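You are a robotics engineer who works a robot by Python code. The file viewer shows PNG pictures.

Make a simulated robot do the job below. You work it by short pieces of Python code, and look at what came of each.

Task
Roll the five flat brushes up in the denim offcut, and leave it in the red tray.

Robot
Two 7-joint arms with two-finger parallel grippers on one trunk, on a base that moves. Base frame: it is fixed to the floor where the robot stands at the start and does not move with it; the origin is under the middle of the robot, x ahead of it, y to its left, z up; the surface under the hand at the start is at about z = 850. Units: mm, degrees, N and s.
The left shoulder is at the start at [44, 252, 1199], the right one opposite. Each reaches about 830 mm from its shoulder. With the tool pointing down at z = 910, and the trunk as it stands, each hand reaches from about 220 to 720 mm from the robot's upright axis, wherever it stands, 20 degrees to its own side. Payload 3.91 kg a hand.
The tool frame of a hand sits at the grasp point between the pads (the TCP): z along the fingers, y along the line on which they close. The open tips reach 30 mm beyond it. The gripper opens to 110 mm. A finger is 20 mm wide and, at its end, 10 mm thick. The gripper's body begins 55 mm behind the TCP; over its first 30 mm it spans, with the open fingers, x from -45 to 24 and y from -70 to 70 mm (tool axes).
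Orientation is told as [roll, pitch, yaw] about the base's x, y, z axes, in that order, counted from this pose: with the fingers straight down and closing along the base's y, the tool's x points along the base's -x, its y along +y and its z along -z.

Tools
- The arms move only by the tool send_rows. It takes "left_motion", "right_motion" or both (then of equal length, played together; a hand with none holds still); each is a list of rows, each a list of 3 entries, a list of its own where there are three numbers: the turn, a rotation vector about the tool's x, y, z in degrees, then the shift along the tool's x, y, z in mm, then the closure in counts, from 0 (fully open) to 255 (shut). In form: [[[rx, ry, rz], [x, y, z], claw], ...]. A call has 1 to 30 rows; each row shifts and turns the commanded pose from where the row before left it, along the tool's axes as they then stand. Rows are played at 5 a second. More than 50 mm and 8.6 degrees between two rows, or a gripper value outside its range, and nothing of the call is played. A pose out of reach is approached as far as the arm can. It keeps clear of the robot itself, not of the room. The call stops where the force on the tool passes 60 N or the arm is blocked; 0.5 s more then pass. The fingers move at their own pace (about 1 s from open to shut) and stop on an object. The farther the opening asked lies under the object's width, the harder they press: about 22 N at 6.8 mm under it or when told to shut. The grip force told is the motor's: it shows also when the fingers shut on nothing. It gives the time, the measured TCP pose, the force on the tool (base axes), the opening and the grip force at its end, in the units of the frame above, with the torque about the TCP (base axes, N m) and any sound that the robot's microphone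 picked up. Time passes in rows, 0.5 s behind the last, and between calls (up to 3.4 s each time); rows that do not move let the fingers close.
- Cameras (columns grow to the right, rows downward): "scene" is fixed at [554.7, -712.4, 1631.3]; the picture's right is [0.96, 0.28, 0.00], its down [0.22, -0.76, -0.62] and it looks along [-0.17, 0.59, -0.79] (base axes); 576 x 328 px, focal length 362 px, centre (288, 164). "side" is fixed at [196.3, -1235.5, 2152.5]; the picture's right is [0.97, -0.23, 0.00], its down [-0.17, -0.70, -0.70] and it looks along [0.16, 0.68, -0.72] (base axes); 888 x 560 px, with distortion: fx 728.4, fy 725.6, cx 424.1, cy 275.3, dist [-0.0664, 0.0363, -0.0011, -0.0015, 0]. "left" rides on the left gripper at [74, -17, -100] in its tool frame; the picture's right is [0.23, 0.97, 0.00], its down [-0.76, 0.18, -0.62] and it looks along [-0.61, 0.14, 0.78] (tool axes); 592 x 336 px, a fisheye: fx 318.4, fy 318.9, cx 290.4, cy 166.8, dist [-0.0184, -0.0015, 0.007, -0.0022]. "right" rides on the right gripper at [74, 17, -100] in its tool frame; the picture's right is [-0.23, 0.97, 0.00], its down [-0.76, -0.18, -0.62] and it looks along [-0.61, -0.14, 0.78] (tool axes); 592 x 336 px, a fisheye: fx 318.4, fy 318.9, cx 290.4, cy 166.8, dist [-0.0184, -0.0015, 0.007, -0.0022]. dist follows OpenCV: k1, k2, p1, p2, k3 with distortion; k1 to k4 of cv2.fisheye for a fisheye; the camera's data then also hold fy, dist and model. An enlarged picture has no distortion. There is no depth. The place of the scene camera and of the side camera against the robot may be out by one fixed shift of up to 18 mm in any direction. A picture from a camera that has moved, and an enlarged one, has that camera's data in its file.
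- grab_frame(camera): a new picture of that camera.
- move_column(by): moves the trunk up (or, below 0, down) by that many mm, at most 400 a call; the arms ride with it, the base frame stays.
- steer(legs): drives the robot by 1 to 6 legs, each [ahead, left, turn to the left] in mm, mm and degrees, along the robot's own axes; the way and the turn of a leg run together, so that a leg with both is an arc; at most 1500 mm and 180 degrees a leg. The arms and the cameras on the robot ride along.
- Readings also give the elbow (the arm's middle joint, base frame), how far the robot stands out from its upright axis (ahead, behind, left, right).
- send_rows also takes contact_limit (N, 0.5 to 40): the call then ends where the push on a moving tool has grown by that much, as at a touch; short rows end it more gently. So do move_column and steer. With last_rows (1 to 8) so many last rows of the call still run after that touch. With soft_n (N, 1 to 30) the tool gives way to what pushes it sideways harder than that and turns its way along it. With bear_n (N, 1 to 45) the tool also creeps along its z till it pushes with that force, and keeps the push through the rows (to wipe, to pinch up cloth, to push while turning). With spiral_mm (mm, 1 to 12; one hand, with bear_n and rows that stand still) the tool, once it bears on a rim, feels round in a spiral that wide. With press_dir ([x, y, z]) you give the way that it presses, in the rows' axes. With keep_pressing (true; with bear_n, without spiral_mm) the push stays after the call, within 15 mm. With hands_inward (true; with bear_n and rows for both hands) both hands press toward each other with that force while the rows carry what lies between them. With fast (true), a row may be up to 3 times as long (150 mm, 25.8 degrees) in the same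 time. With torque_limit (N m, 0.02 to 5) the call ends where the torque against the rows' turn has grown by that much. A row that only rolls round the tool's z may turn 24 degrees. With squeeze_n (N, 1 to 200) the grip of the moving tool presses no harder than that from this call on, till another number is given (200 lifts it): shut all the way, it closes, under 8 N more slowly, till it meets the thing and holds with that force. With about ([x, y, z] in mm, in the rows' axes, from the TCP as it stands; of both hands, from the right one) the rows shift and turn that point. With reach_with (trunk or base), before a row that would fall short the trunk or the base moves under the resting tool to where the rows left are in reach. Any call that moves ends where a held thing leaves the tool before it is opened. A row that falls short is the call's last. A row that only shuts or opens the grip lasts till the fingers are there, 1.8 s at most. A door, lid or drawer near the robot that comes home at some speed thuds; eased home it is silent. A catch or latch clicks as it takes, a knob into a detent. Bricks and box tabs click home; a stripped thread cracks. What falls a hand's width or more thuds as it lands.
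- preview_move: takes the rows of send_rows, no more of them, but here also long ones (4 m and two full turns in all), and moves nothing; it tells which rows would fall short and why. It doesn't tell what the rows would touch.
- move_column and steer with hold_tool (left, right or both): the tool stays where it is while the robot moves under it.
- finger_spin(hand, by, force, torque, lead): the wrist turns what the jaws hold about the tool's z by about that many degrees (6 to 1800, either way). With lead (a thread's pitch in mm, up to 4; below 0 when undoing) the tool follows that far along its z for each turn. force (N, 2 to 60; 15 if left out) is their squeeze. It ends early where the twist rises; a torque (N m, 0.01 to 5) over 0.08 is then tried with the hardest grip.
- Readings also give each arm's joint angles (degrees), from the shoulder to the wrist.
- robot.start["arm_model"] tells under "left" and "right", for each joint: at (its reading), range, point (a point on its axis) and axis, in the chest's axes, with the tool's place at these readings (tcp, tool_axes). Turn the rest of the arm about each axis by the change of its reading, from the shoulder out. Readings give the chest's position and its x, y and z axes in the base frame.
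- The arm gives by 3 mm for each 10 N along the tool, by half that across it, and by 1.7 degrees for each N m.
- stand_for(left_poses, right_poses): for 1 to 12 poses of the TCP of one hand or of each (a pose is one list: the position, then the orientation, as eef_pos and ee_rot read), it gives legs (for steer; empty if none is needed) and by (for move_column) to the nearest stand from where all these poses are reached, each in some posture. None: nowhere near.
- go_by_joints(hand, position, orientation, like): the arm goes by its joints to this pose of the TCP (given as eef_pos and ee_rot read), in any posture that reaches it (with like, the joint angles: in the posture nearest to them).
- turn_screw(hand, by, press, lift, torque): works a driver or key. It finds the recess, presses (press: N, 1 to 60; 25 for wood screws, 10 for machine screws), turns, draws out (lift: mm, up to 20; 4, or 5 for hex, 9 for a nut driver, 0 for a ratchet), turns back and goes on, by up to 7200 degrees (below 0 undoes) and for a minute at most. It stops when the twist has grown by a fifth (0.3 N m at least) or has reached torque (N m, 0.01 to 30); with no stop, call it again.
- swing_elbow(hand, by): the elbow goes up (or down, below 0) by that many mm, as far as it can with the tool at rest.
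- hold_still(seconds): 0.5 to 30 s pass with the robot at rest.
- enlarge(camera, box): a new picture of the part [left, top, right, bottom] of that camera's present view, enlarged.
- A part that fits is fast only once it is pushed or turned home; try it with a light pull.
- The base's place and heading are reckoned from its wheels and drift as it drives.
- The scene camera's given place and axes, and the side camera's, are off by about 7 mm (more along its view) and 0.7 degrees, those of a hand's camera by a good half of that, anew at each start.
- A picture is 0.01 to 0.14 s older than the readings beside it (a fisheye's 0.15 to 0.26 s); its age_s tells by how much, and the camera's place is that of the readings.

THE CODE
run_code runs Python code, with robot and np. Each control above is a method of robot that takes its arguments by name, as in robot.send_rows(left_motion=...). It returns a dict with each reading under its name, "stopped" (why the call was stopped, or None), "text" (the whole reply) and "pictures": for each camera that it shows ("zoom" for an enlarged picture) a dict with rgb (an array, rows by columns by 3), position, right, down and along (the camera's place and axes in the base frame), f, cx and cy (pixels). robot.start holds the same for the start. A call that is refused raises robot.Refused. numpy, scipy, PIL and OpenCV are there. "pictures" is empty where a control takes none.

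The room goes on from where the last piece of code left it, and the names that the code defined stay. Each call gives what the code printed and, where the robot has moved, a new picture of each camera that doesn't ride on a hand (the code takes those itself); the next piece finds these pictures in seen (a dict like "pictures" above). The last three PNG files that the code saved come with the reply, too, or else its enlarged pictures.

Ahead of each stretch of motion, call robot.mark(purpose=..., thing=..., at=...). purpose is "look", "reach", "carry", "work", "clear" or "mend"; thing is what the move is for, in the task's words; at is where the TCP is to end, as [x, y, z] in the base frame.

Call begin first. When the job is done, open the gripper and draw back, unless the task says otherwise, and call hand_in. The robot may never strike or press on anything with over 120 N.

Request:
begin()

```text
The code runs in /workdir/runs/start0.
time_s: 0.0
left_eef_pos: [596.7, 44.8, 1064.4]
left_ee_rot: [0.0, 0.0, 0.0]
left_force: [-0.4, -0.7, -0.4]
left_wrist_torque: [0.01, 0.02, -0.01]
left_width: 110.0
left_grasp_force: 0.1
left_joint angles: [110.4, 5.9, -79.8, 56.2, -95.1, 99.0, -130.0]
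left_elbow: [379.0, 259.7, 1209.9]
right_eef_pos: [410.0, -284.2, 1119.1]
right_ee_rot: [0.0, 0.0, 0.0]
right_force: [-0.2, 0.5, 0.1]
right_wrist_torque: [0.0, 0.0, -0.02]
right_width: 109.9
right_grasp_force: 0.2
right_joint angles: [-11.5, 132.9, 36.1, 117.7, 121.2, -71.6, 47.2]
right_elbow: [188.5, -485.8, 1391.0]
trunk travel left (down, up): [-456.0, 58.0]
robot x, y, heading: [2.9, -4.5, -0.1]
stands out: [649.0, 280.0, 331.0, 564.0]
chest position: [24.6, 0.7, 1205.9]
chest axes: [[0.9416, 0.0, -0.3367], [0.0, 1.0, 0.0], [0.3367, 0.0, 0.9416]]
at 0 s; pictures: scene, side
```

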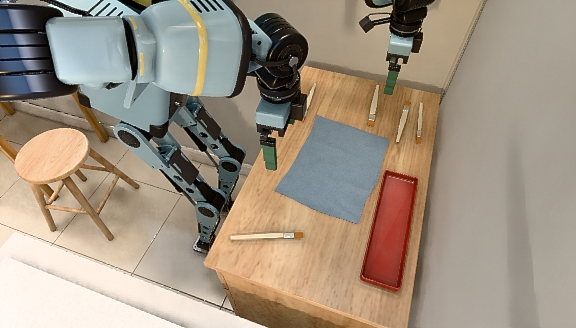

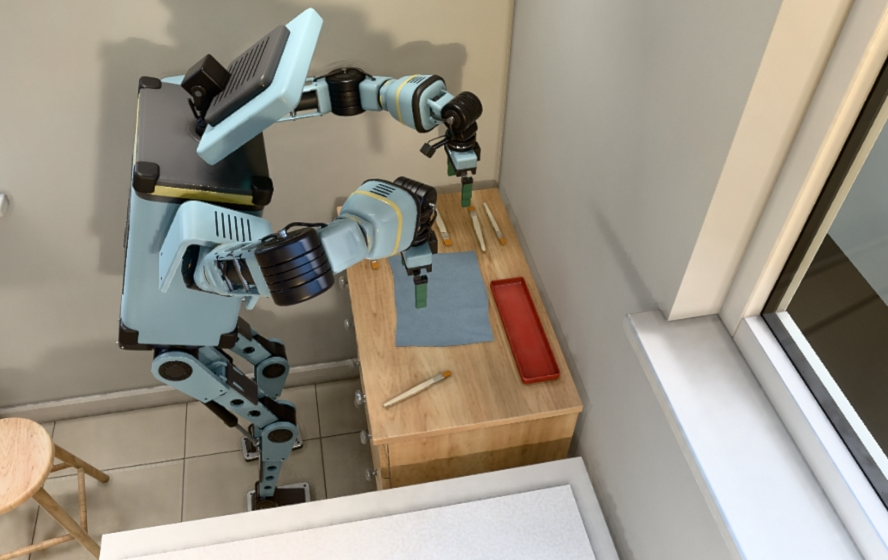

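```python
import numpy as np, cv2
from PIL import Image
print(robot.start.keys())
for k,v in robot.start['pictures'].items():
    print(k,{a:(b if a!='rgb' else b.shape) for a,b in v.items()})
L=robot.grab_frame(camera='left'); R=robot.grab_frame(camera='right')
print(L['text'])
pl=L['pictures']['left']; pr=R['pictures']['right']
print({a:(b if a!='rgb' else b.shape) for a,b in pl.items()})
print({a:(b if a!='rgb' else b.shape) for a,b in pr.items()})
Image.fromarray(pl['rgb']).resize((1184,672),Image.LANCZOS).save('l.png')
Image.fromarray(pr['rgb']).resize((1184,672),Image.LANCZOS).save('r.png')
z=robot.enlarge(camera='scene',box=[200,50,460,328])
Z0=z['pictures']['zoom']
print({a:(b if a!='rgb' else b.shape) for a,b in Z0.items()})
Image.fromarray(Z0['rgb']).save('z.png')
```

```text
dict_keys(['stopped', 'text', 'time_s', 'left_eef_pos', 'left_ee_rot', 'left_force', 'left_wrist_torque', 'left_width', 'left_grasp_force', 'left_joint angles', 'left_elbow', 'right_eef_pos', 'right_ee_rot', 'right_force', 'right_wrist_torque', 'right_width', 'right_grasp_force', 'right_joint angles', 'right_elbow', 'trunk travel left (down, up)', 'robot x, y, heading', 'stands out', 'chest position', 'chest axes', 'pictures', 'arm_model'])
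scene {'position': array([ 554.7, -712.4, 1631.3]), 'right': array([0.9598, 0.2808, 0.    ]), 'down': array([ 0.2212, -0.7562, -0.6158]), 'along': array([-0.1729,  0.591 , -0.7879]), 'f': 361.5, 'cx': 288.0, 'cy': 164.0, 'age_s': 0.109, 'rgb': (328, 576, 3)}
right {'position': array([ 335.4, -266.9, 1218.6]), 'right': array([0.2264, 0.9741, 0.0014]), 'down': array([ 0.7605, -0.1776,  0.6246]), 'along': array([ 0.6086, -0.1404, -0.781 ]), 'f': 318.4, 'cx': 290.4, 'cy': 166.8, 'fy': 318.9, 'dist': array([-0.0184, -0.0015,  0.007 , -0.0022]), 'model': 'fisheye', 'age_s': 0.23, 'rgb': (336, 592, 3)}
left {'position': array([ 521.9,   27.8, 1163.7]), 'right': array([-2.280e-01,  9.736e-01, -1.000e-04]), 'down': array([0.7611, 0.1783, 0.6236]), 'along': array([ 0.6072,  0.1422, -0.7817]), 'f': 318.4, 'cx': 290.4, 'cy': 166.8, 'fy': 318.9, 'dist': array([-0.0184, -0.0015,  0.007 , -0.0022]), 'model': 'fisheye', 'age_s': 0.184, 'rgb': (336, 592, 3)}
side {'position': array([  196.3, -1235.5,  2152.5]), 'right': array([ 0.9722, -0.2342,  0.    ]), 'down': array([-0.1681, -0.6977, -0.6964]), 'along': array([ 0.1631,  0.677 , -0.7177]), 'f': 728.4, 'cx': 424.1, 'cy': 275.3, 'fy': 725.6, 'dist': array([-0.0664,  0.0363, -0.0011, -0.0015,  0.    ]), 'model': 'radial', 'age_s': 0.113, 'rgb': (560, 888, 3)}
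taken
{'position': array([ 521.9,   27.8, 1163.7]), 'right': array([-2.280e-01,  9.736e-01, -1.000e-04]), 'down': array([0.7611, 0.1783, 0.6236]), 'along': array([ 0.6072,  0.1422, -0.7817]), 'f': 318.4, 'cx': 290.4, 'cy': 166.8, 'fy': 318.9, 'dist': array([-0.0184, -0.0015,  0.007 , -0.0022]), 'model': 'fisheye', 'age_s': 0.184, 'rgb': (336, 592, 3)}
{'position': array([ 335.4, -266.9, 1218.6]), 'right': array([0.2264, 0.9741, 0.0014]), 'down': array([ 0.7605, -0.1776,  0.6246]), 'along': array([ 0.6086, -0.1404, -0.781 ]), 'f': 318.4, 'cx': 290.4, 'cy': 166.8, 'fy': 318.9, 'dist': array([-0.0184, -0.0015,  0.007 , -0.0022]), 'model': 'fisheye', 'age_s': 0.23, 'rgb': (336, 592, 3)}
{'position': array([ 554.7, -712.4, 1631.3]), 'right': array([0.9598, 0.2808, 0.    ]), 'down': array([ 0.2212, -0.7562, -0.6158]), 'along': array([-0.1729,  0.591 , -0.7879]), 'f': 426.5, 'cx': 238.4, 'cy': 134.5, 'age_s': 0.109, 'rgb': (328, 576, 3)}
at 0 s; pictures: l.png, r.png, z.png
```

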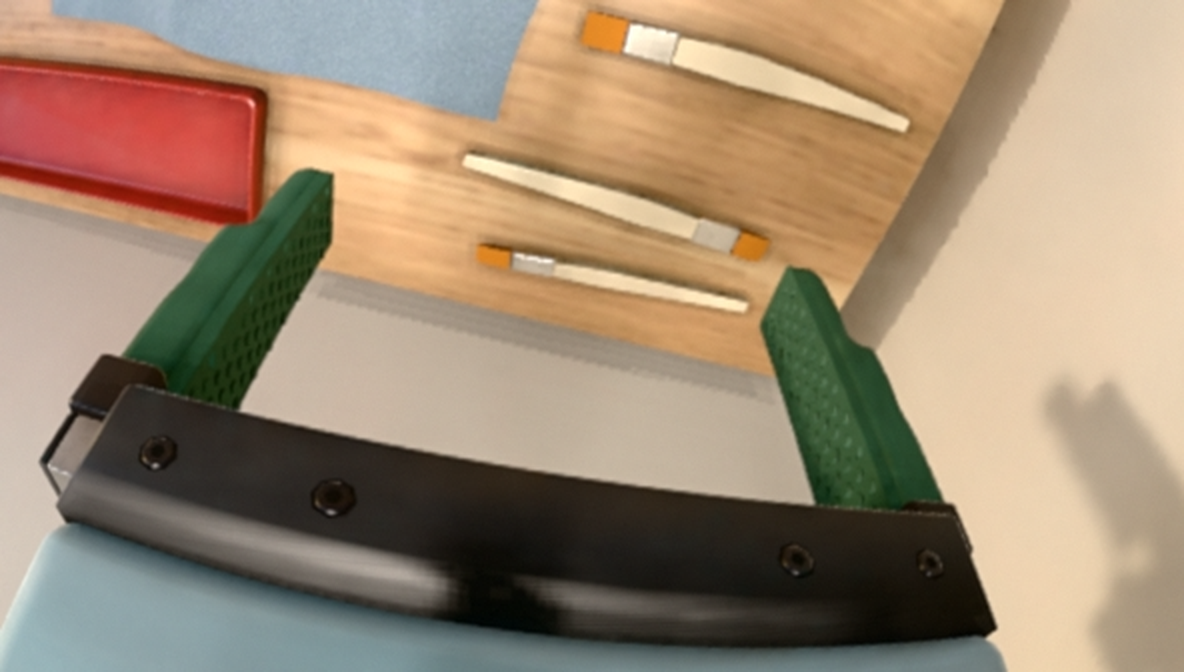

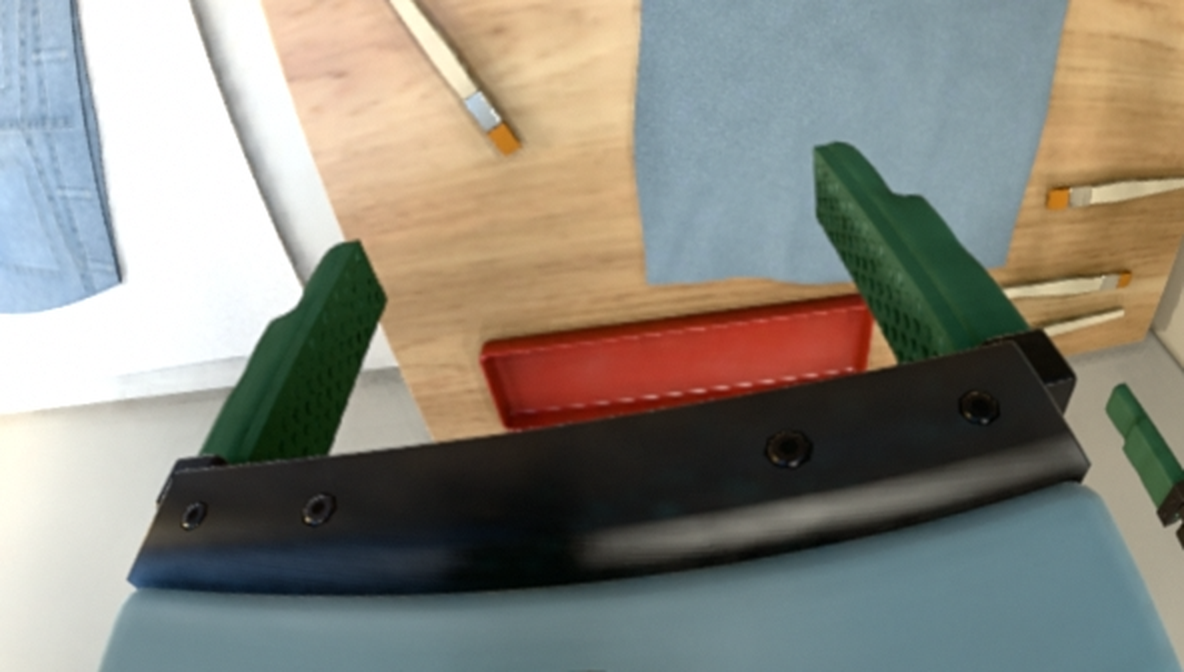

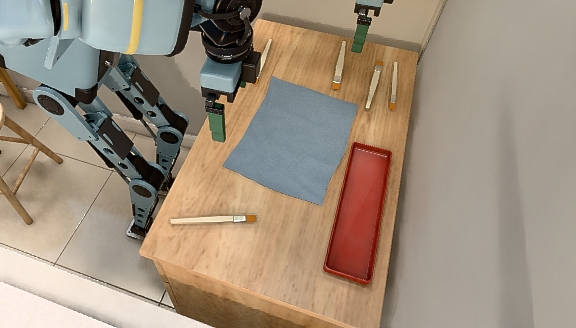

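```python
def proj(p,P):
    P=np.asarray(P,float); d=P-p['position']
    x=d@p['right']; y=d@p['down']; z=d@p['along']
    fy=p.get('fy',p['f']); m=p.get('model')
    z=np.where(z>1e-6,z,1e-6)
    a=x/z;b=y/z
    if m=='fisheye':
        r=np.hypot(a,b); th=np.arctan(r); k=p['dist']
        td=th*(1+k[0]*th**2+k[1]*th**4+k[2]*th**6+k[3]*th**8)
        s=td/np.maximum(r,1e-9); a=a*s;b=b*s
    elif m=='radial':
        k1,k2,p1,p2,k3=p['dist']; r2=a*a+b*b; s=1+k1*r2+k2*r2**2+k3*r2**3
        a,b=a*s+2*p1*a*b+p2*(r2+2*a*a), b*s+p1*(r2+2*b*b)+2*p2*a*b
    return np.stack([p['cx']+p['f']*a,p['cy']+fy*b],-1)
def ray(p,u,v):
    fy=p.get('fy',p['f']); m=p.get('model')
    K=np.array([[p['f'],0,p['cx']],[0,fy,p['cy']],[0,0,1.]])
    pt=np.array([[[u,v]]],float)
    if m=='fisheye': a,b=cv2.fisheye.undistortPoints(pt,K,np.array(p['dist'],float))[0,0]
    elif m=='radial': a,b=cv2.undistortPoints(pt,K,np.array(p['dist'],float))[0,0]
    else: a,b=(u-p['cx'])/p['f'],(v-p['cy'])/fy
    d=a*p['right']+b*p['down']+p['along']; return d/np.linalg.norm(d)
def onz(p,u,v,z=850):
    d=ray(p,u,v); return p['position']+d*(z-p['position'][2])/d[2]
def tri(obs):
    A=np.zeros((3,3));b=np.zeros(3)
    for p,u,v in obs:
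        d=ray(p,u,v);M=np.eye(3)-np.outer(d,d);A+=M;b+=M@p['position']
    X=np.linalg.solve(A,b)
    return X,[np.linalg.norm(np.cross(X-p['position'],ray(p,u,v))) for p,u,v in obs]
def ortho(ps,xr=(200,800),yr=(-550,400),z=850,s=1.2,grid=50,name=None):
    # image: up = +x, left = +y
    if isinstance(ps,dict): ps=[ps]
    ys=np.arange(yr[1],yr[0],-1/s); xs=np.arange(xr[1],xr[0],-1/s)
    Y,X=np.meshgrid(ys,xs); P=np.stack([X,Y,np.full_like(X,z)],-1)
    out=np.zeros(X.shape+(3,),np.uint8)
    for p in ps:
        uv=proj(p,P).astype(np.float32)
        im=cv2.remap(p['rgb'],uv[...,0],uv[...,1],cv2.INTER_CUBIC)
        h,w=p['rgb'].shape[:2]
        m=(uv[...,0]>=1)&(uv[...,0]<w-2)&(uv[...,1]>=1)&(uv[...,1]<h-2)
        out[m]=im[m]
    if grid:
        o=out.copy()
        for x in range(int(np.ceil(xr[0]/grid))*grid,xr[1]+1,grid):
            r=int(round((xr[1]-x)*s)); cv2.line(o,(0,r),(o.shape[1],r),(0,255,255),1)
        for y in range(int(np.ceil(yr[0]/grid))*grid,yr[1]+1,grid):
            c=int(round((yr[1]-y)*s)); cv2.line(o,(c,0),(c,o.shape[0]),(0,255,255),1)
        out=cv2.addWeighted(o,0.3,out,0.7,0)
        for x in range(int(np.ceil(xr[0]/grid))*grid,xr[1]+1,grid):
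            r=int(round((xr[1]-x)*s)); cv2.putText(out,str(x),(2,r-2),0,0.4,(0,0,255),1)
        for y in range(int(np.ceil(yr[0]/grid))*grid,yr[1]+1,grid):
            c=int(round((yr[1]-y)*s)); cv2.putText(out,str(y),(c+2,12),0,0.4,(0,0,255),1)
    if name: Image.fromarray(out).save(name)
    return out
def zoom(cam,box):
    return robot.enlarge(camera=cam,box=[int(b) for b in box])['pictures']['zoom']
def tiles(cam,box,nx,ny):
    l,t,r,b=box; w=(r-l)/nx;h=(b-t)/ny; out=[]
    for i in range(nx):
        for j in range(ny):
            out.append(zoom(cam,[l+i*w-3,t+j*h-3,l+(i+1)*w+3,min(t+(j+1)*h+3,328 if cam=='scene' else 560)]))
    return out
sc0=tiles('scene',[200,50,460,325],2,4)
sd0=tiles('side',[330,170,600,450],1,2)
ortho(sc0,name='a.png');ortho(sd0,name='b.png');ortho([pr,pl],name='c.png')
print([ (p['f'],p['rgb'].shape) for p in sc0+sd0])
```

```text
[(1531.0, (328, 576, 3)), (1531.0, (328, 576, 3)), (1531.0, (328, 576, 3)), (1531.0, (328, 576, 3)), (1531.0, (328, 576, 3)), (1531.0, (328, 576, 3)), (1531.0, (328, 576, 3)), (1531.0, (328, 576, 3)), (2332.9, (562, 888, 3)), (2324.9, (562, 888, 3))]
at 0 s; pictures: a.png, b.png, c.png
```

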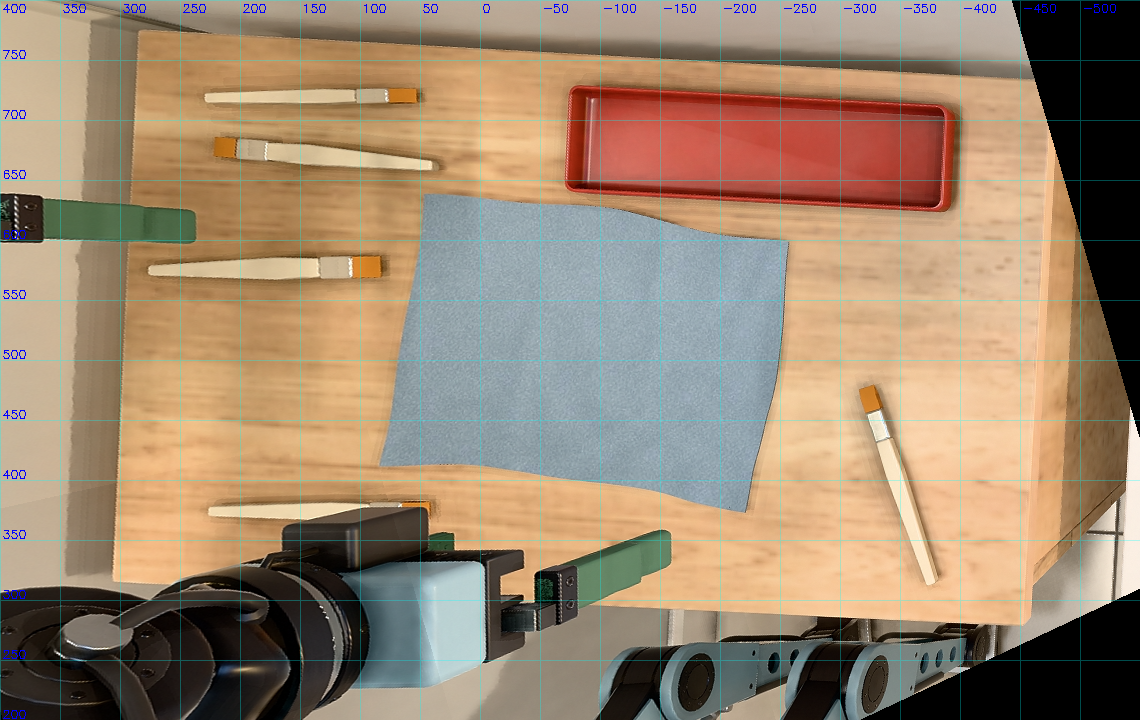

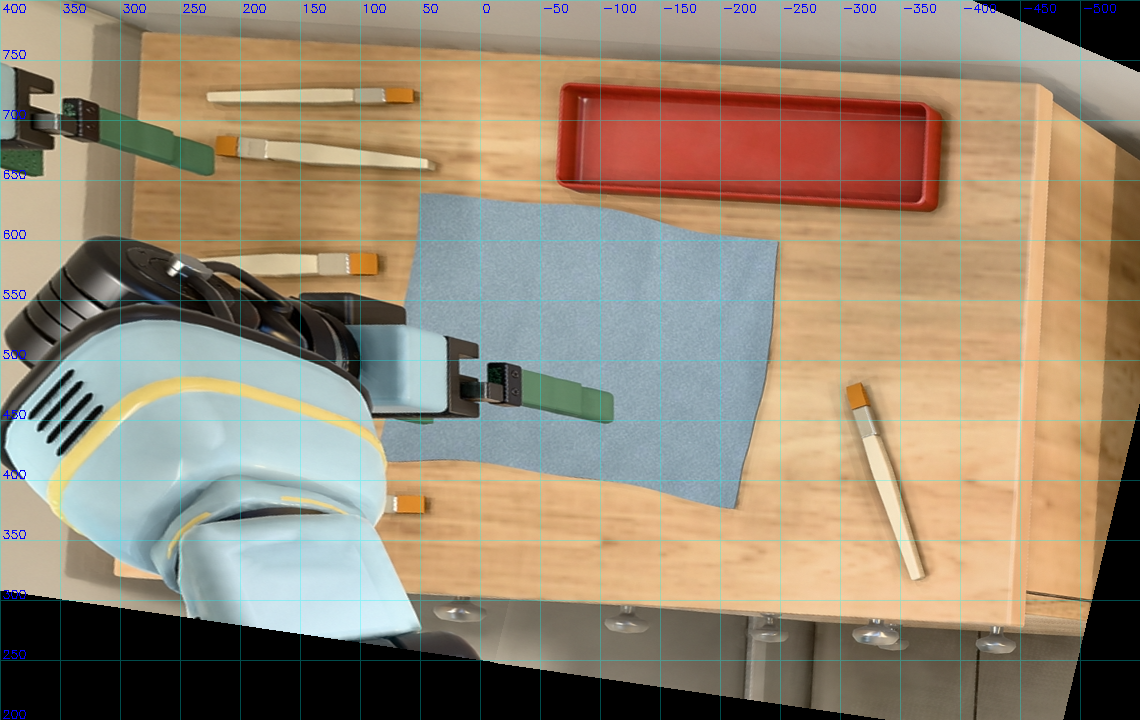

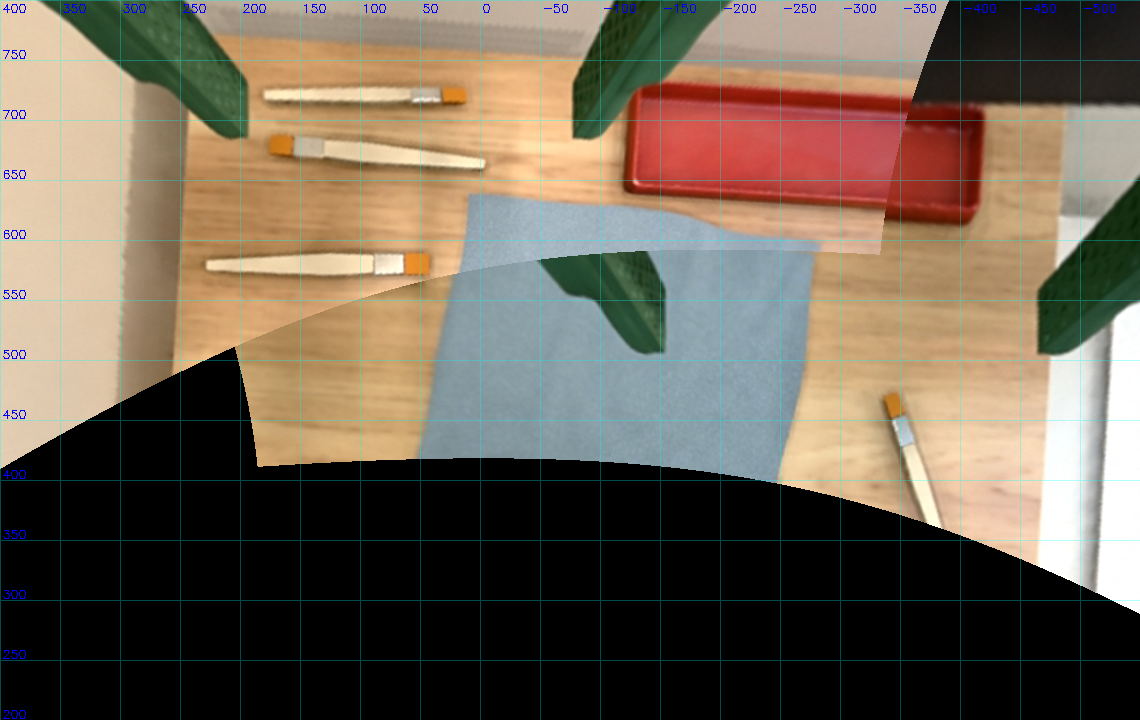

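```python
def up(p,box,k,name):
    l,t,r,b=box
    im=cv2.resize(p['rgb'][t:b,l:r],None,fx=k,fy=k,interpolation=cv2.INTER_CUBIC)
    Image.fromarray(im).save(name)
def h(u,v): return ((u+.5)/2-.5,(v+.5)/2-.5)
pts={'clothFL':((498,120),(1006,265)),'clothFR':((50,13),(648,284)),'B3tip':((584,29),(1047,199)),'B2tip':((768,249),(1131,278)),'B1end':((747,307),(1124,313))}
for k,(a,b) in pts.items():
    print(k,tri([(pl,*h(*a)),(pr,*h(*b))]))
def o2w(c,r,xr=(200,800),yr=(-550,400),s=1.2,z=850): return np.array([xr[1]-r/s,yr[1]-c/s,z])
S=robot.start['pictures']['scene'];D=robot.start['pictures']['side']
pa={'clothFL':((425,195),(421,194)),'clothFR':((788,241),(778,241)),'clothNR':((746,512),(735,508)),'B1end':((205,98),(207,97)),'B5end':((932,583),(919,578))}
for k,(a,b) in pa.items():
    print(k,tri([(S,*proj(S,o2w(*a))),(D,*proj(D,o2w(*b)))]))
# finger tips in fixed cams
for cam,p in (('scene',S),('side',D)):
    for hd in ('left','right'):
        T=np.array(robot.start[hd+'_eef_pos'])
        print(cam,hd,proj(p,T+[0,-60,-30]),proj(p,T+[0,60,-30]))
zs=[zoom('scene',[360,40,440,100]),zoom('scene',[235,115,315,175]),zoom('side',[420,150,510,215]),zoom('side',[375,255,465,320])]
def drawfing(p,T,name=None):
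    im=p['rgb'].copy()
    for s in (-1,1):
        c=np.array([T+[dx,s*dy,-30] for dx,dy in ((-10,55),(10,55),(10,65),(-10,65))])
        cv2.polylines(im,[proj(p,c).astype(np.int32)],True,(255,0,0),1)
    return im
TL=np.array(robot.start['left_eef_pos']);TR=np.array(robot.start['right_eef_pos'])
Image.fromarray(np.hstack([drawfing(zs[0],TL),drawfing(zs[1],TR)])).save('a.png')
Image.fromarray(np.hstack([drawfing(zs[2],TL),drawfing(zs[3],TR)])).save('b.png')
Image.fromarray(np.vstack([cv2.resize(drawfing(pl,TL),None,fx=1.5,fy=1.5),cv2.resize(drawfing(pr,TR),None,fx=1.5,fy=1.5)])).save('c.png')
```

```text
clothFL (array([632.67604419,  12.94501367, 853.7761786 ]), [np.float64(4.126789717623259), np.float64(4.126789717623354)])
clothFR (array([ 593.1686499 , -278.95897095,  851.72435803]), [np.float64(4.263804414448711), np.float64(4.2638044144487015)])
B3tip (array([576.66650874,  45.09781247, 853.00097256]), [np.float64(4.567406518356507), np.float64(4.567406518356596)])
B2tip (array([670.68448549, 174.81240555, 858.19314437]), [np.float64(3.540073497296693), np.float64(3.5400734972967567)])
B1end (array([708.33836956, 175.09452821, 863.69011934]), [np.float64(3.769899095945302), np.float64(3.769899095945133)])
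clothFL (array([637.31920557,  45.14344155, 852.33159554]), [np.float64(1.1417921718150987), np.float64(1.141792171815069)])
clothFR (array([ 597.02560756, -259.93123307,  860.83454849]), [np.float64(3.109185462639202), np.float64(3.1091854626393016)])
clothNR (array([ 375.37942478, -227.54941999,  864.53345106]), [np.float64(2.943045193525323), np.float64(2.9430451935253377)])
B1end (array([716.90738553, 221.0182463 , 856.20865027]), [np.float64(0.43484905385081957), np.float64(0.43484905385065387)])
B5end (array([ 317.90749984, -381.5109033 ,  868.27311049]), [np.float64(3.165743806545829), np.float64(3.1657438065456485)])
scene left [385.52796189 101.88507964] [391.09288354  71.86527147]
scene right [268.84491638 176.65381289] [287.12326719 131.15718402]
side left [468.55261042 215.33518547] [454.97627938 183.90355313]
side right [423.58530012 318.134811  ] [409.80953893 274.83221524]
at 0 s; pictures: a.png, b.png, c.png
```

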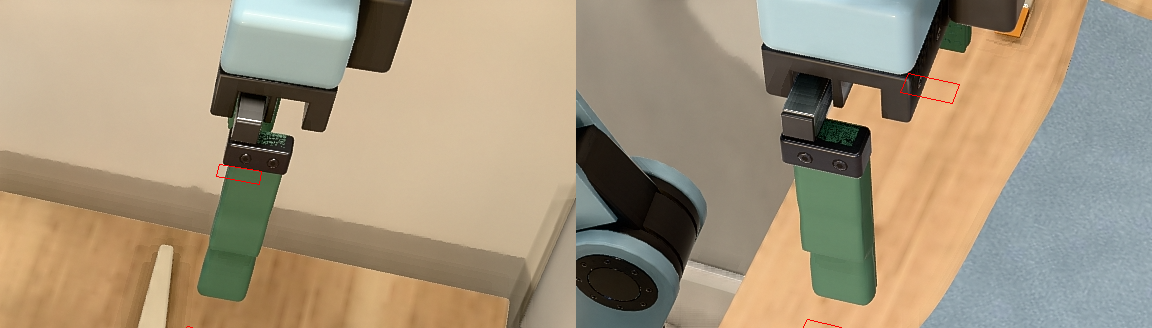

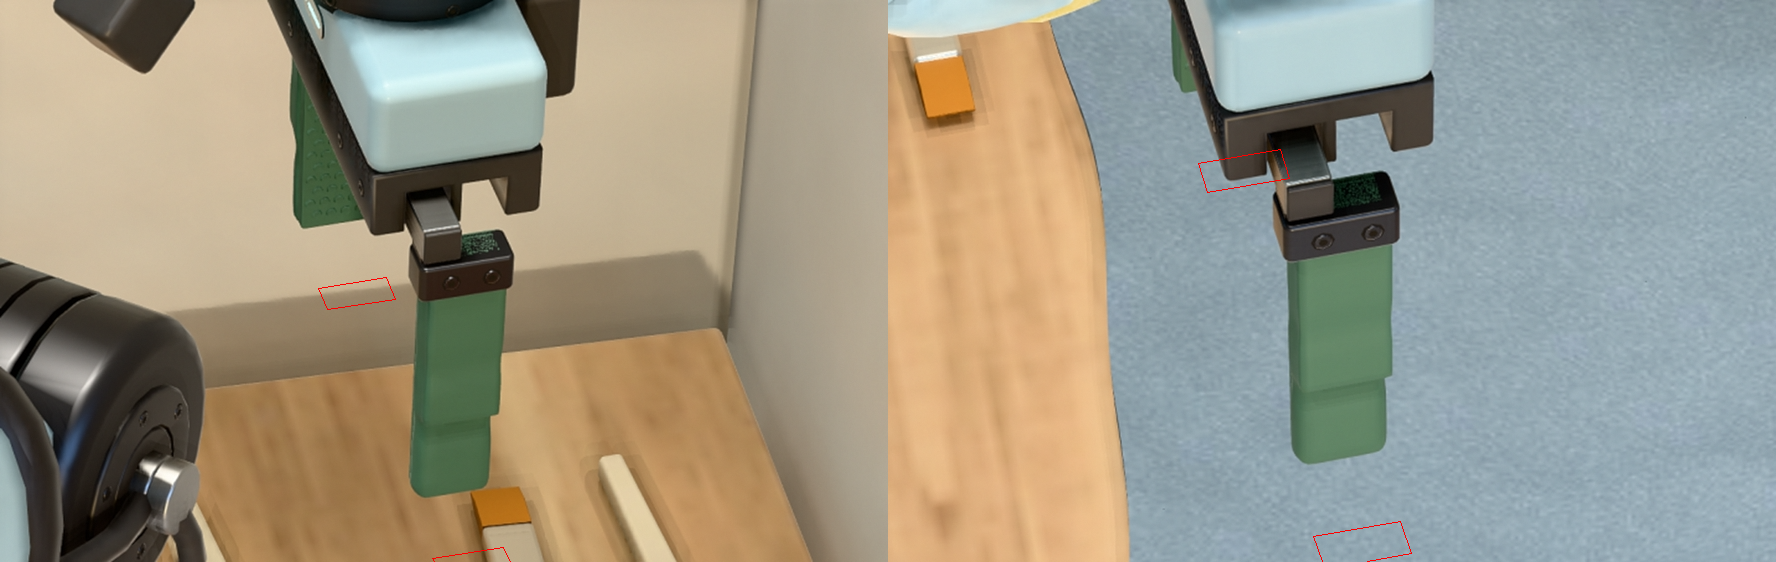

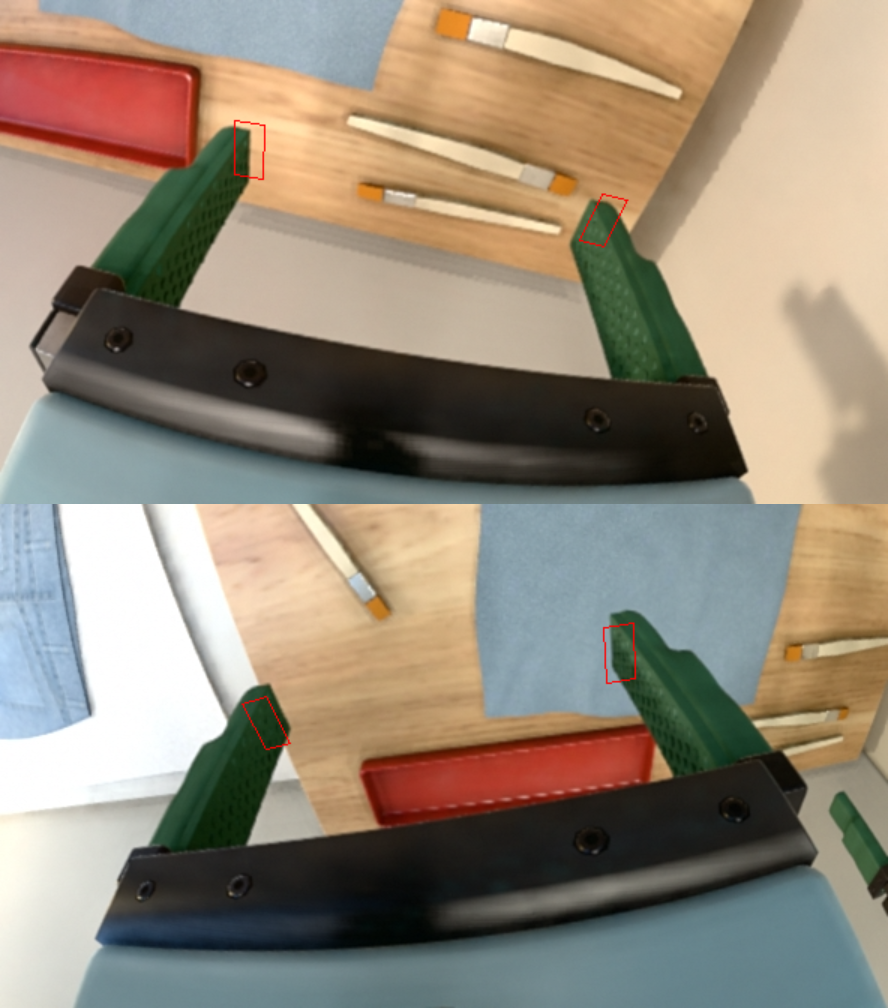

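```python
from scipy.spatial.transform import Rotation as Rot
from scipy.optimize import least_squares
R0=np.diag([-1.,1,-1])
def rmat(rpy): return Rot.from_euler('xyz',rpy,degrees=True).as_matrix()@R0
def corr(p,c):
    # c: shift (camera axes) and rotation (camera axes)
    q=dict(p); A=np.stack([p['right'],p['down'],p['along']],1)
    u,_,vt=np.linalg.svd(A);A=u@vt
    q['position']=p['position']+A@c[:3]
    A2=A@Rot.from_rotvec(np.radians(c[3:6])).as_matrix()
    q['right'],q['down'],q['along']=A2.T
    return q
# observations: (cam key, picture, uv, known point or name, sigma px)
OB=[]
OB+=[('scene',zs[0],(221,298),TL+[0,-64.5,-29.5],3),('scene',zs[1],(266,303),TR+[0,-64.5,-29.5],3),('scene',zs[1],(392,52),TR+[10,55,-30],3)]
OB+=[('side',zs[2],(451,494),TL+[0,-64.5,-29.5],4),('side',zs[2],(302,228),TL+[-10,55,-30],4),('side',zs[3],(452,459),TR+[0,-64.5,-29.5],4),('side',zs[3],(293,93),TR+[-10,55,-30],4)]
for k,p,T,ls in (('left',pl,TL,[(333,175),(331,243),(788,268),(762,326)]),('right',pr,TR,[(358,240),(387,298),(815,148),(816,215)])):
    for uv,t in zip(ls,[[9.5,-55,29.5],[-9.5,-55,29.5],[9.5,55,29.5],[-9.5,55,29.5]]):
        OB.append((k,p,h(*uv),T+R0@np.array(t),2))
tp={'clothFL':dict(left=(498,120),right=(1006,265),scene=(425,195),side=(421,194),dz=1),
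'clothFR':dict(left=(50,13),right=(648,284),scene=(788,241),side=(778,241),dz=1),
'clothNR':dict(scene=(746,512),side=(735,508),dz=1),
'B3tip':dict(left=(584,29),right=(1047,199),scene=(381,266),side=(377,263),dz=4),
'B2tip':dict(left=(768,249),right=(1131,278),scene=(215,147),side=(216,145),dz=4),
'B1end':dict(left=(747,307),right=(1124,313),scene=(205,98),side=(207,97),dz=6),
'B1tip':dict(left=(478,253),scene=(417,96),side=(413,96),dz=4),
'B2end':dict(left=(463,159),scene=(433,165),side=(429,163),dz=7),
'B3end':dict(left=(908,126),scene=(148,271),dz=7),
'B5tip':dict(right=(511,149),scene=(867,386),side=(854,384),dz=4),
'B5end':dict(scene=(932,583),side=(919,578),dz=6),
'tFL':dict(scene=(139,30),side=(143,31),dz=0),
}
names=list(tp)
for n,d in tp.items():
    for k in ('left','right'):
        if k in d: OB.append((k,pl if k=='left' else pr,h(*d[k]),n,1))
    for k,p in (('scene',S),('side',D)):
        if k in d: OB.append((k,p,proj(p,o2w(*d[k])),n,0.5 if k=='scene' else 0.6))
cams=['scene','side','left','right']
def res(x):
    C={k:x[6*i:6*i+6] for i,k in enumerate(cams)}; zt=x[24]; XY=x[25:].reshape(-1,2); r=[]
    for k,p,uv,P,sg in OB:
        if isinstance(P,str): P=np.r_[XY[names.index(P)],zt+tp[P]['dz']]
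        r+=list((proj(corr(p,C[k]),P)-uv)/sg)
    for k in cams:
        sg=np.array([12,12,14,.6,.6,.6]) if k in('scene','side') else np.array([2.5,2.5,3.5,.35,.35,.35])
        r+=list(C[k]/sg)
    r.append((zt-850)/5)
    return np.array(r)
x0=np.r_[np.zeros(24),850,np.array([o2w(*tp[n]['scene'])[:2] for n in names]).ravel()]
sol=least_squares(res,x0)
np.set_printoptions(precision=1,suppress=True,linewidth=160)
CC={k:sol.x[6*i:6*i+6] for i,k in enumerate(cams)}
print(CC,sol.x[24]);print(dict(zip(names,sol.x[25:].reshape(-1,2))));print(sol.fun)
ortho([corr(p,CC['scene']) for p in sc0],z=sol.x[24]+3,name='a.png');ortho([corr(p,CC['side']) for p in sd0],z=sol.x[24]+3,name='b.png');ortho([corr(pr,CC['right']),corr(pl,CC['left'])],z=sol.x[24]+3,name='c.png');
```

```text
{'scene': array([-8.5,  6.9,  5. , -0.8,  0.2,  0.3]), 'side': array([ 2.8, 15.3, -8.9, -0.3,  0.1,  0.1]), 'left': array([ 3.7, -1. ,  0.8,  0.1,  0.2, -0.1]), 'right': array([-1. ,  4.1,  2.5, -0.3,  0.1, -0.3])} 848.5519366691126
{'clothFL': array([636.2,  15. ]), 'clothFR': array([ 596.9, -279.5]), 'clothNR': array([ 375.7, -244.2]), 'B3tip': array([578.4,  46.9]), 'B2tip': array([675. , 179.9]), 'B1end': array([715. , 183.4]), 'B1tip': array([716.3,  17.7]), 'B2end': array([659.4,   1.5]), 'B3end': array([575.4, 228.8]), 'B5tip': array([ 477.4, -344.7]), 'B5end': array([ 317.5, -398. ]), 'tFL': array([771.5, 244.1])}
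[ 0.1 -0.5  0.3 -1.  -0.5  1.4  0.  -1.2 -0.   0.2  0.2 -0.4  0.3  1.2  0.6 -0.2  0.5  0.2  0.2 -0.3 -0.5  0.1 -0.2 -0.4 -0.3  0.3 -0.4 -0.3  0.1  0.8 -0.3
 -0.  -0.2 -0.2  0.2 -0.4 -0.1 -0.3 -0.3  0.2  0.1 -0.1  0.   0.  -0.2 -0.1  0.3 -0.1 -0.2  0.3 -0.  -0.5  0.7  0.6  0.2 -0.1  0.2  0.3 -0.4  0.6 -0.2 -0.4
 -0.2 -0.4 -0.4 -0.1  0.7  0.1 -0.4 -0.8  0.1  0.6  0.5  0.3  0.  -0.3  0.1 -0.1  0.2 -0.   0.1  0.3 -0.2  0.2 -0.1  0.2  0.1 -0.1  0.2  0.1  0.4  0.9 -0.4
 -0.1 -0.4  0.4 -0.1  0.4 -0.1 -0.4 -0.1  0.2 -0.  -0.2 -0.7  0.6  0.4 -1.3  0.4  0.5  0.2  1.3 -0.6 -0.5  0.2  0.1  1.5 -0.4  0.2  0.2  0.6 -0.3 -0.4  1.6
  0.7 -0.8  0.2 -1.  -0.3]
at 0 s; pictures: a.png, b.png, c.png
```

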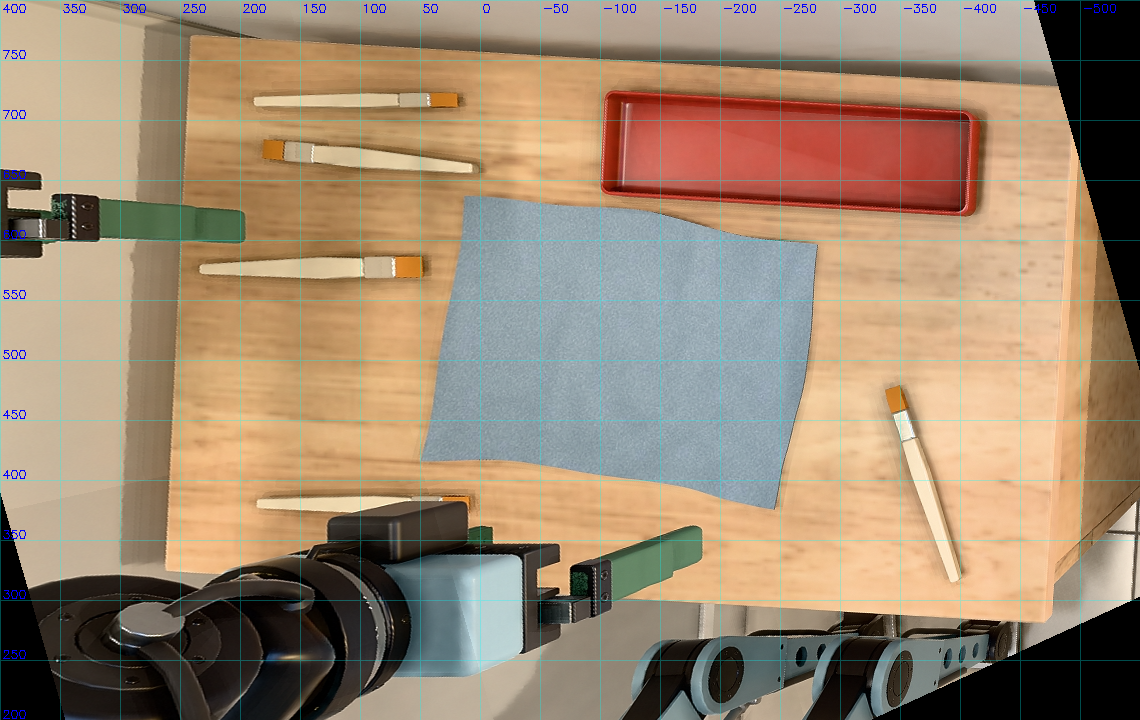

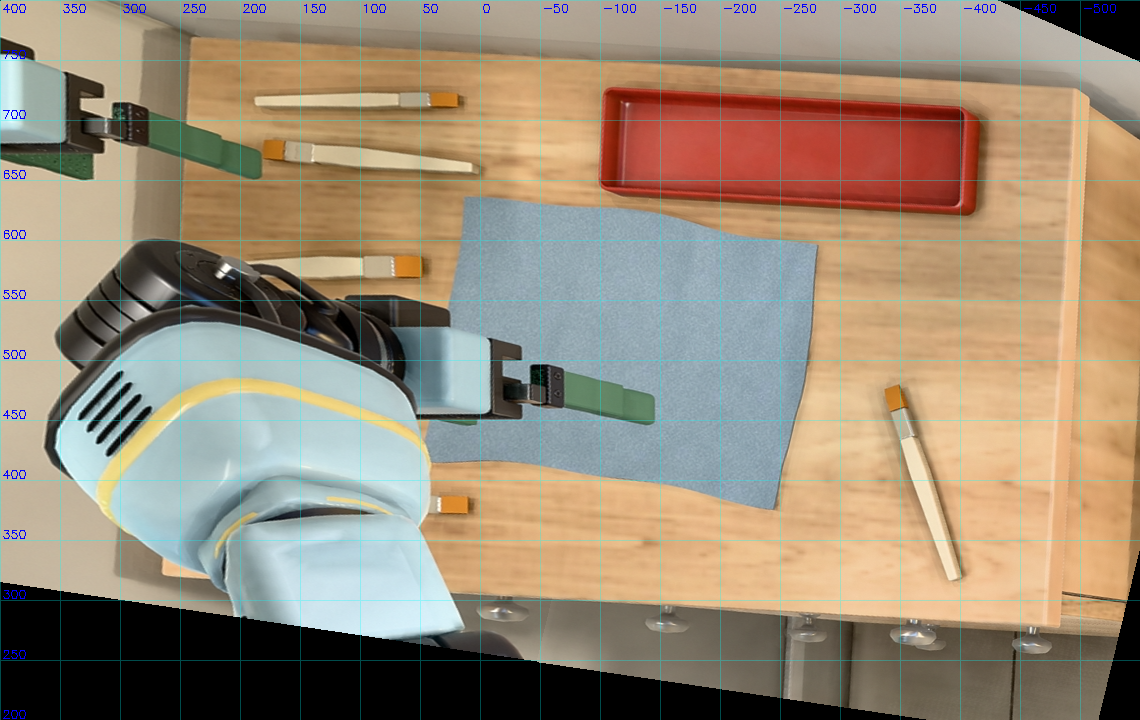

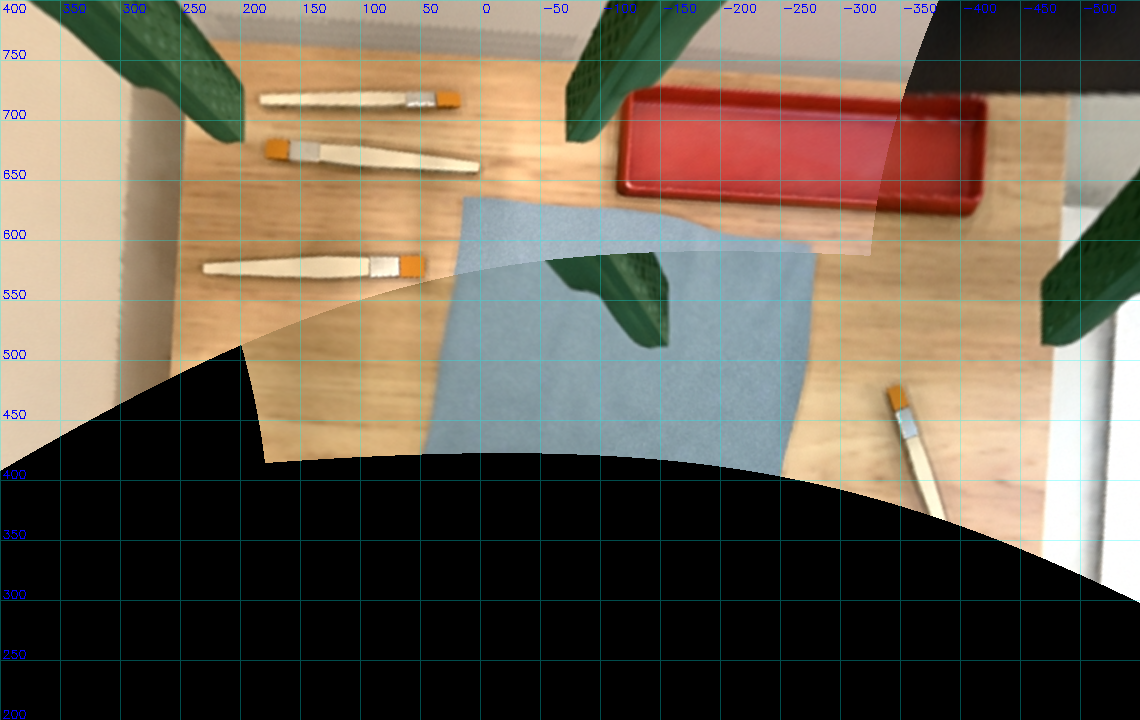

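```python
am=robot.start['arm_model']
for hd in am:
    print(hd,am[hd])
z1=zoom('scene',[362,80,432,148]); z2=zoom('scene',[222,220,318,252]); z3=zoom('scene',[270,165,366,225]); z4=zoom('scene',[350,240,420,300])
z5=zoom('side',[425,195,515,260]); z6=zoom('side',[375,355,465,415])
Image.fromarray(np.vstack([np.hstack([z1['rgb'],z2['rgb']]),np.hstack([z3['rgb'],z4['rgb']])])).save('a.png')
Image.fromarray(np.hstack([z5['rgb'],z6['rgb']])).save('b.png')
Sc=corr(S,CC['scene']);Dc=corr(D,CC['side'])
print('wall/floor',onz(Dc,60,418,0),onz(Dc,340,381,0))
print('corner',tri([(Sc,443,105),(Dc,499,180)]))
print(robot.start['text'])
```

```text
left {'at': [110.45, 5.89, -79.8, 56.18, -95.12, 98.95, -130.03], 'range': [[-66.0, 170.0], [-23.0, 147.0], [-147.0, 147.0], [2.0, 144.0], [-164.0, 164.0], [-115.0, 115.0], [-172.0, 172.0]], 'point': [[20.0, 182.0, 0.0], [20.0, 252.0, 0.0], [113.1, 262.2, 34.7], [331.2, 256.8, 121.7], [407.5, 201.3, 162.4], [521.6, 43.3, 237.7], [540.1, 43.3, 186.0]], 'axis': [[0.0, -1.0, 0.0], [-0.3494, 0.0, 0.937], [-0.932, -0.1026, -0.3475], [0.3609, -0.1761, -0.9158], [-0.5459, 0.7563, -0.3605], [0.7209, 0.6433, 0.2578], [-0.3367, 0.0, 0.9416]], 'slides': [False, False, False, False, False, False, False], 'tcp': [585.5, 43.3, 58.8], 'tool_axes': [[-0.9416, 0.0, -0.3367], [0.0, 1.0, 0.0], [0.3367, 0.0, -0.9416]]}
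right {'at': [-11.53, 132.94, 36.11, 117.71, 121.24, -71.63, 47.16], 'range': [[-66.0, 170.0], [-23.0, 147.0], [-147.0, 147.0], [2.0, 144.0], [-164.0, 164.0], [-115.0, 115.0], [-172.0, 172.0]], 'point': [[20.0, -182.0, 0.0], [20.0, -252.0, 0.0], [33.6, -325.1, 66.6], [91.7, -483.6, 230.0], [177.7, -429.0, 243.6], [326.8, -283.7, 227.1], [345.4, -283.7, 175.3]], 'axis': [[0.0, -1.0, 0.0], [-0.9798, 0.0, 0.1999], [0.1362, -0.7321, 0.6675], [-0.4593, 0.5503, 0.6973], [0.7138, 0.6959, -0.0791], [0.6902, -0.6799, 0.2475], [0.3374, -0.0001, -0.9413]], 'slides': [False, False, False, False, False, False, False], 'tcp': [390.9, -283.7, 48.2], 'tool_axes': [[-0.9413, 0.0, -0.3374], [0.0, 1.0, -0.0001], [0.3374, -0.0001, -0.9413]]}
wall/floor [-710.   377.3    0. ] [266.3 309.4   0. ]
corner (array([806.3, 311.3, 785.9]), [np.float64(24.899520007442707), np.float64(24.89952000744274)])
time_s: 0.0
left_eef_pos: [596.7, 44.8, 1064.4]
left_ee_rot: [0.0, 0.0, 0.0]
left_force: [-0.4, -0.7, -0.4]
left_wrist_torque: [0.01, 0.02, -0.01]
left_width: 110.0
left_grasp_force: 0.1
left_joint angles: [110.4, 5.9, -79.8, 56.2, -95.1, 99.0, -130.0]
left_elbow: [379.0, 259.7, 1209.9]
right_eef_pos: [410.0, -284.2, 1119.1]
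right_ee_rot: [0.0, 0.0, 0.0]
right_force: [-0.2, 0.5, 0.1]
right_wrist_torque: [0.0, 0.0, -0.02]
right_width: 109.9
right_grasp_force: 0.2
right_joint angles: [-11.5, 132.9, 36.1, 117.7, 121.2, -71.6, 47.2]
right_elbow: [188.5, -485.8, 1391.0]
trunk travel left (down, up): [-456.0, 58.0]
robot x, y, heading: [2.9, -4.5, -0.1]
stands out: [649.0, 280.0, 331.0, 564.0]
chest position: [24.6, 0.7, 1205.9]
chest axes: [[0.9416, 0.0, -0.3367], [0.0, 1.0, 0.0], [0.3367, 0.0, 0.9416]]
at 0 s; pictures: a.png, b.png
```

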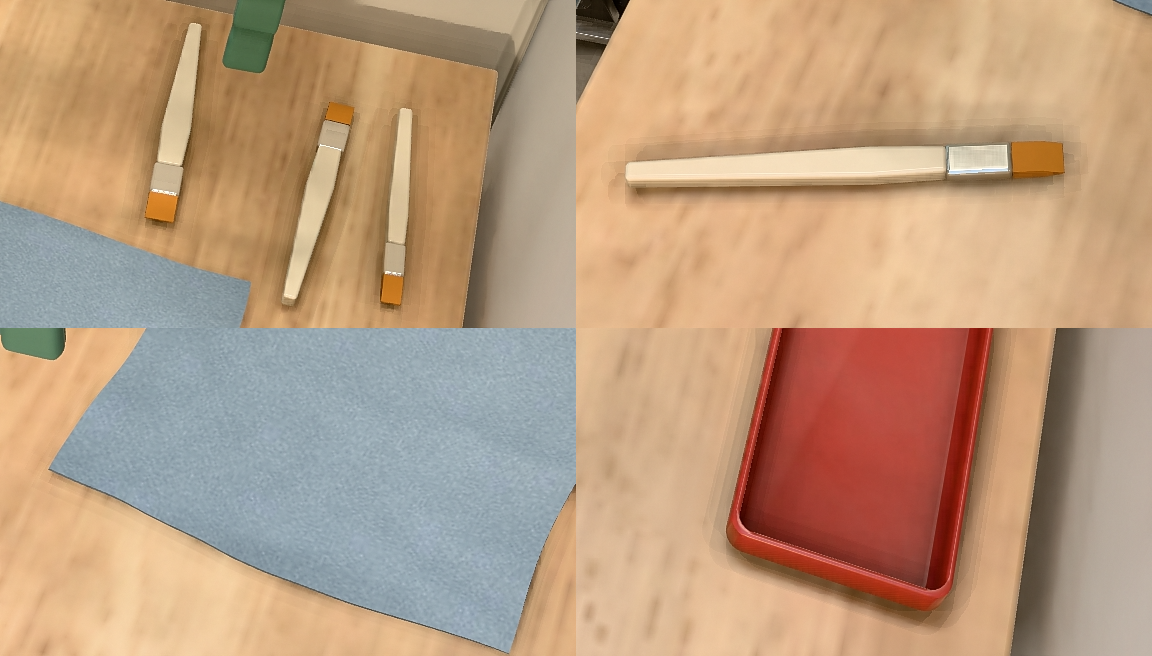

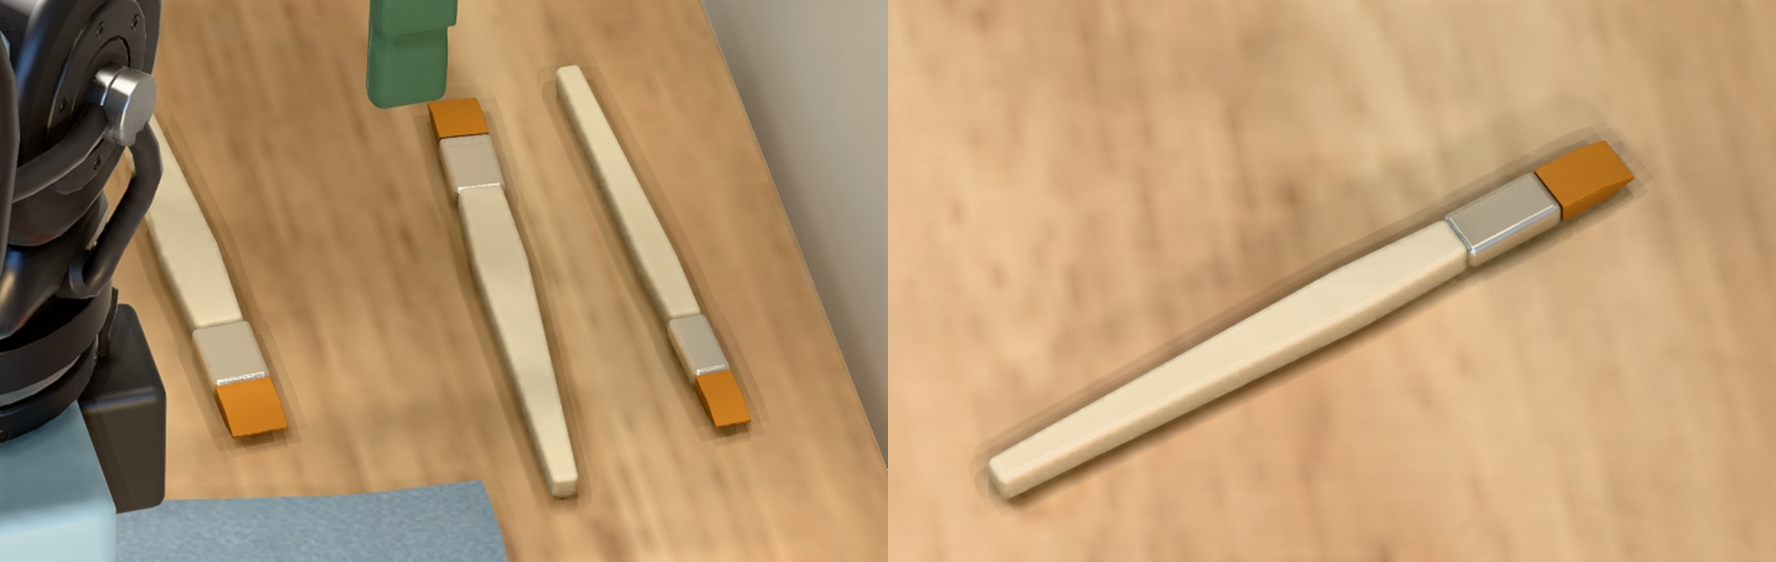

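```python
w1=zoom('side',[0,330,400,470]); w2=zoom('side',[420,0,640,260]); w3=zoom('scene',[380,0,520,140])
Image.fromarray(w1['rgb']).save('a.png');Image.fromarray(w2['rgb']).save('b.png');Image.fromarray(w3['rgb']).save('c.png')
r=robot.preview_move(left_motion=[[[0,0,0],[0,0,100],0]])
print(r)
r=robot.preview_move(left_motion=[[[0,0,90],[-110,50,150],0]])
print(r)
```

```text
{'stopped': None, 'text': 'every row is in reach', 'every row is in reach': '', 'pictures': {}}
{'stopped': None, 'text': 'left hand would fall short: row 1 (row 1: joint 7 at its end (1 is at the shoulder); short by 125.0 mm and 58.0 degrees; no clear posture reaches the last pose from here; it does with the base 100.0 mm ahead and 0.0 to the left; with reach_with the robot looks for a place from which the rows are in reach)', 'left hand would fall short': 'row 1 (row 1: joint 7 at its end (1 is at the shoulder); short by 125.0 mm and 58.0 degrees; no clear posture reaches the last pose from here; it does with the base 100.0 mm ahead and 0.0 to the left; with reach_with the robot looks for a place from which the rows are in reach)', 'pictures': {}}
at 0 s; pictures: scene, side, a.png, b.png, c.png
```

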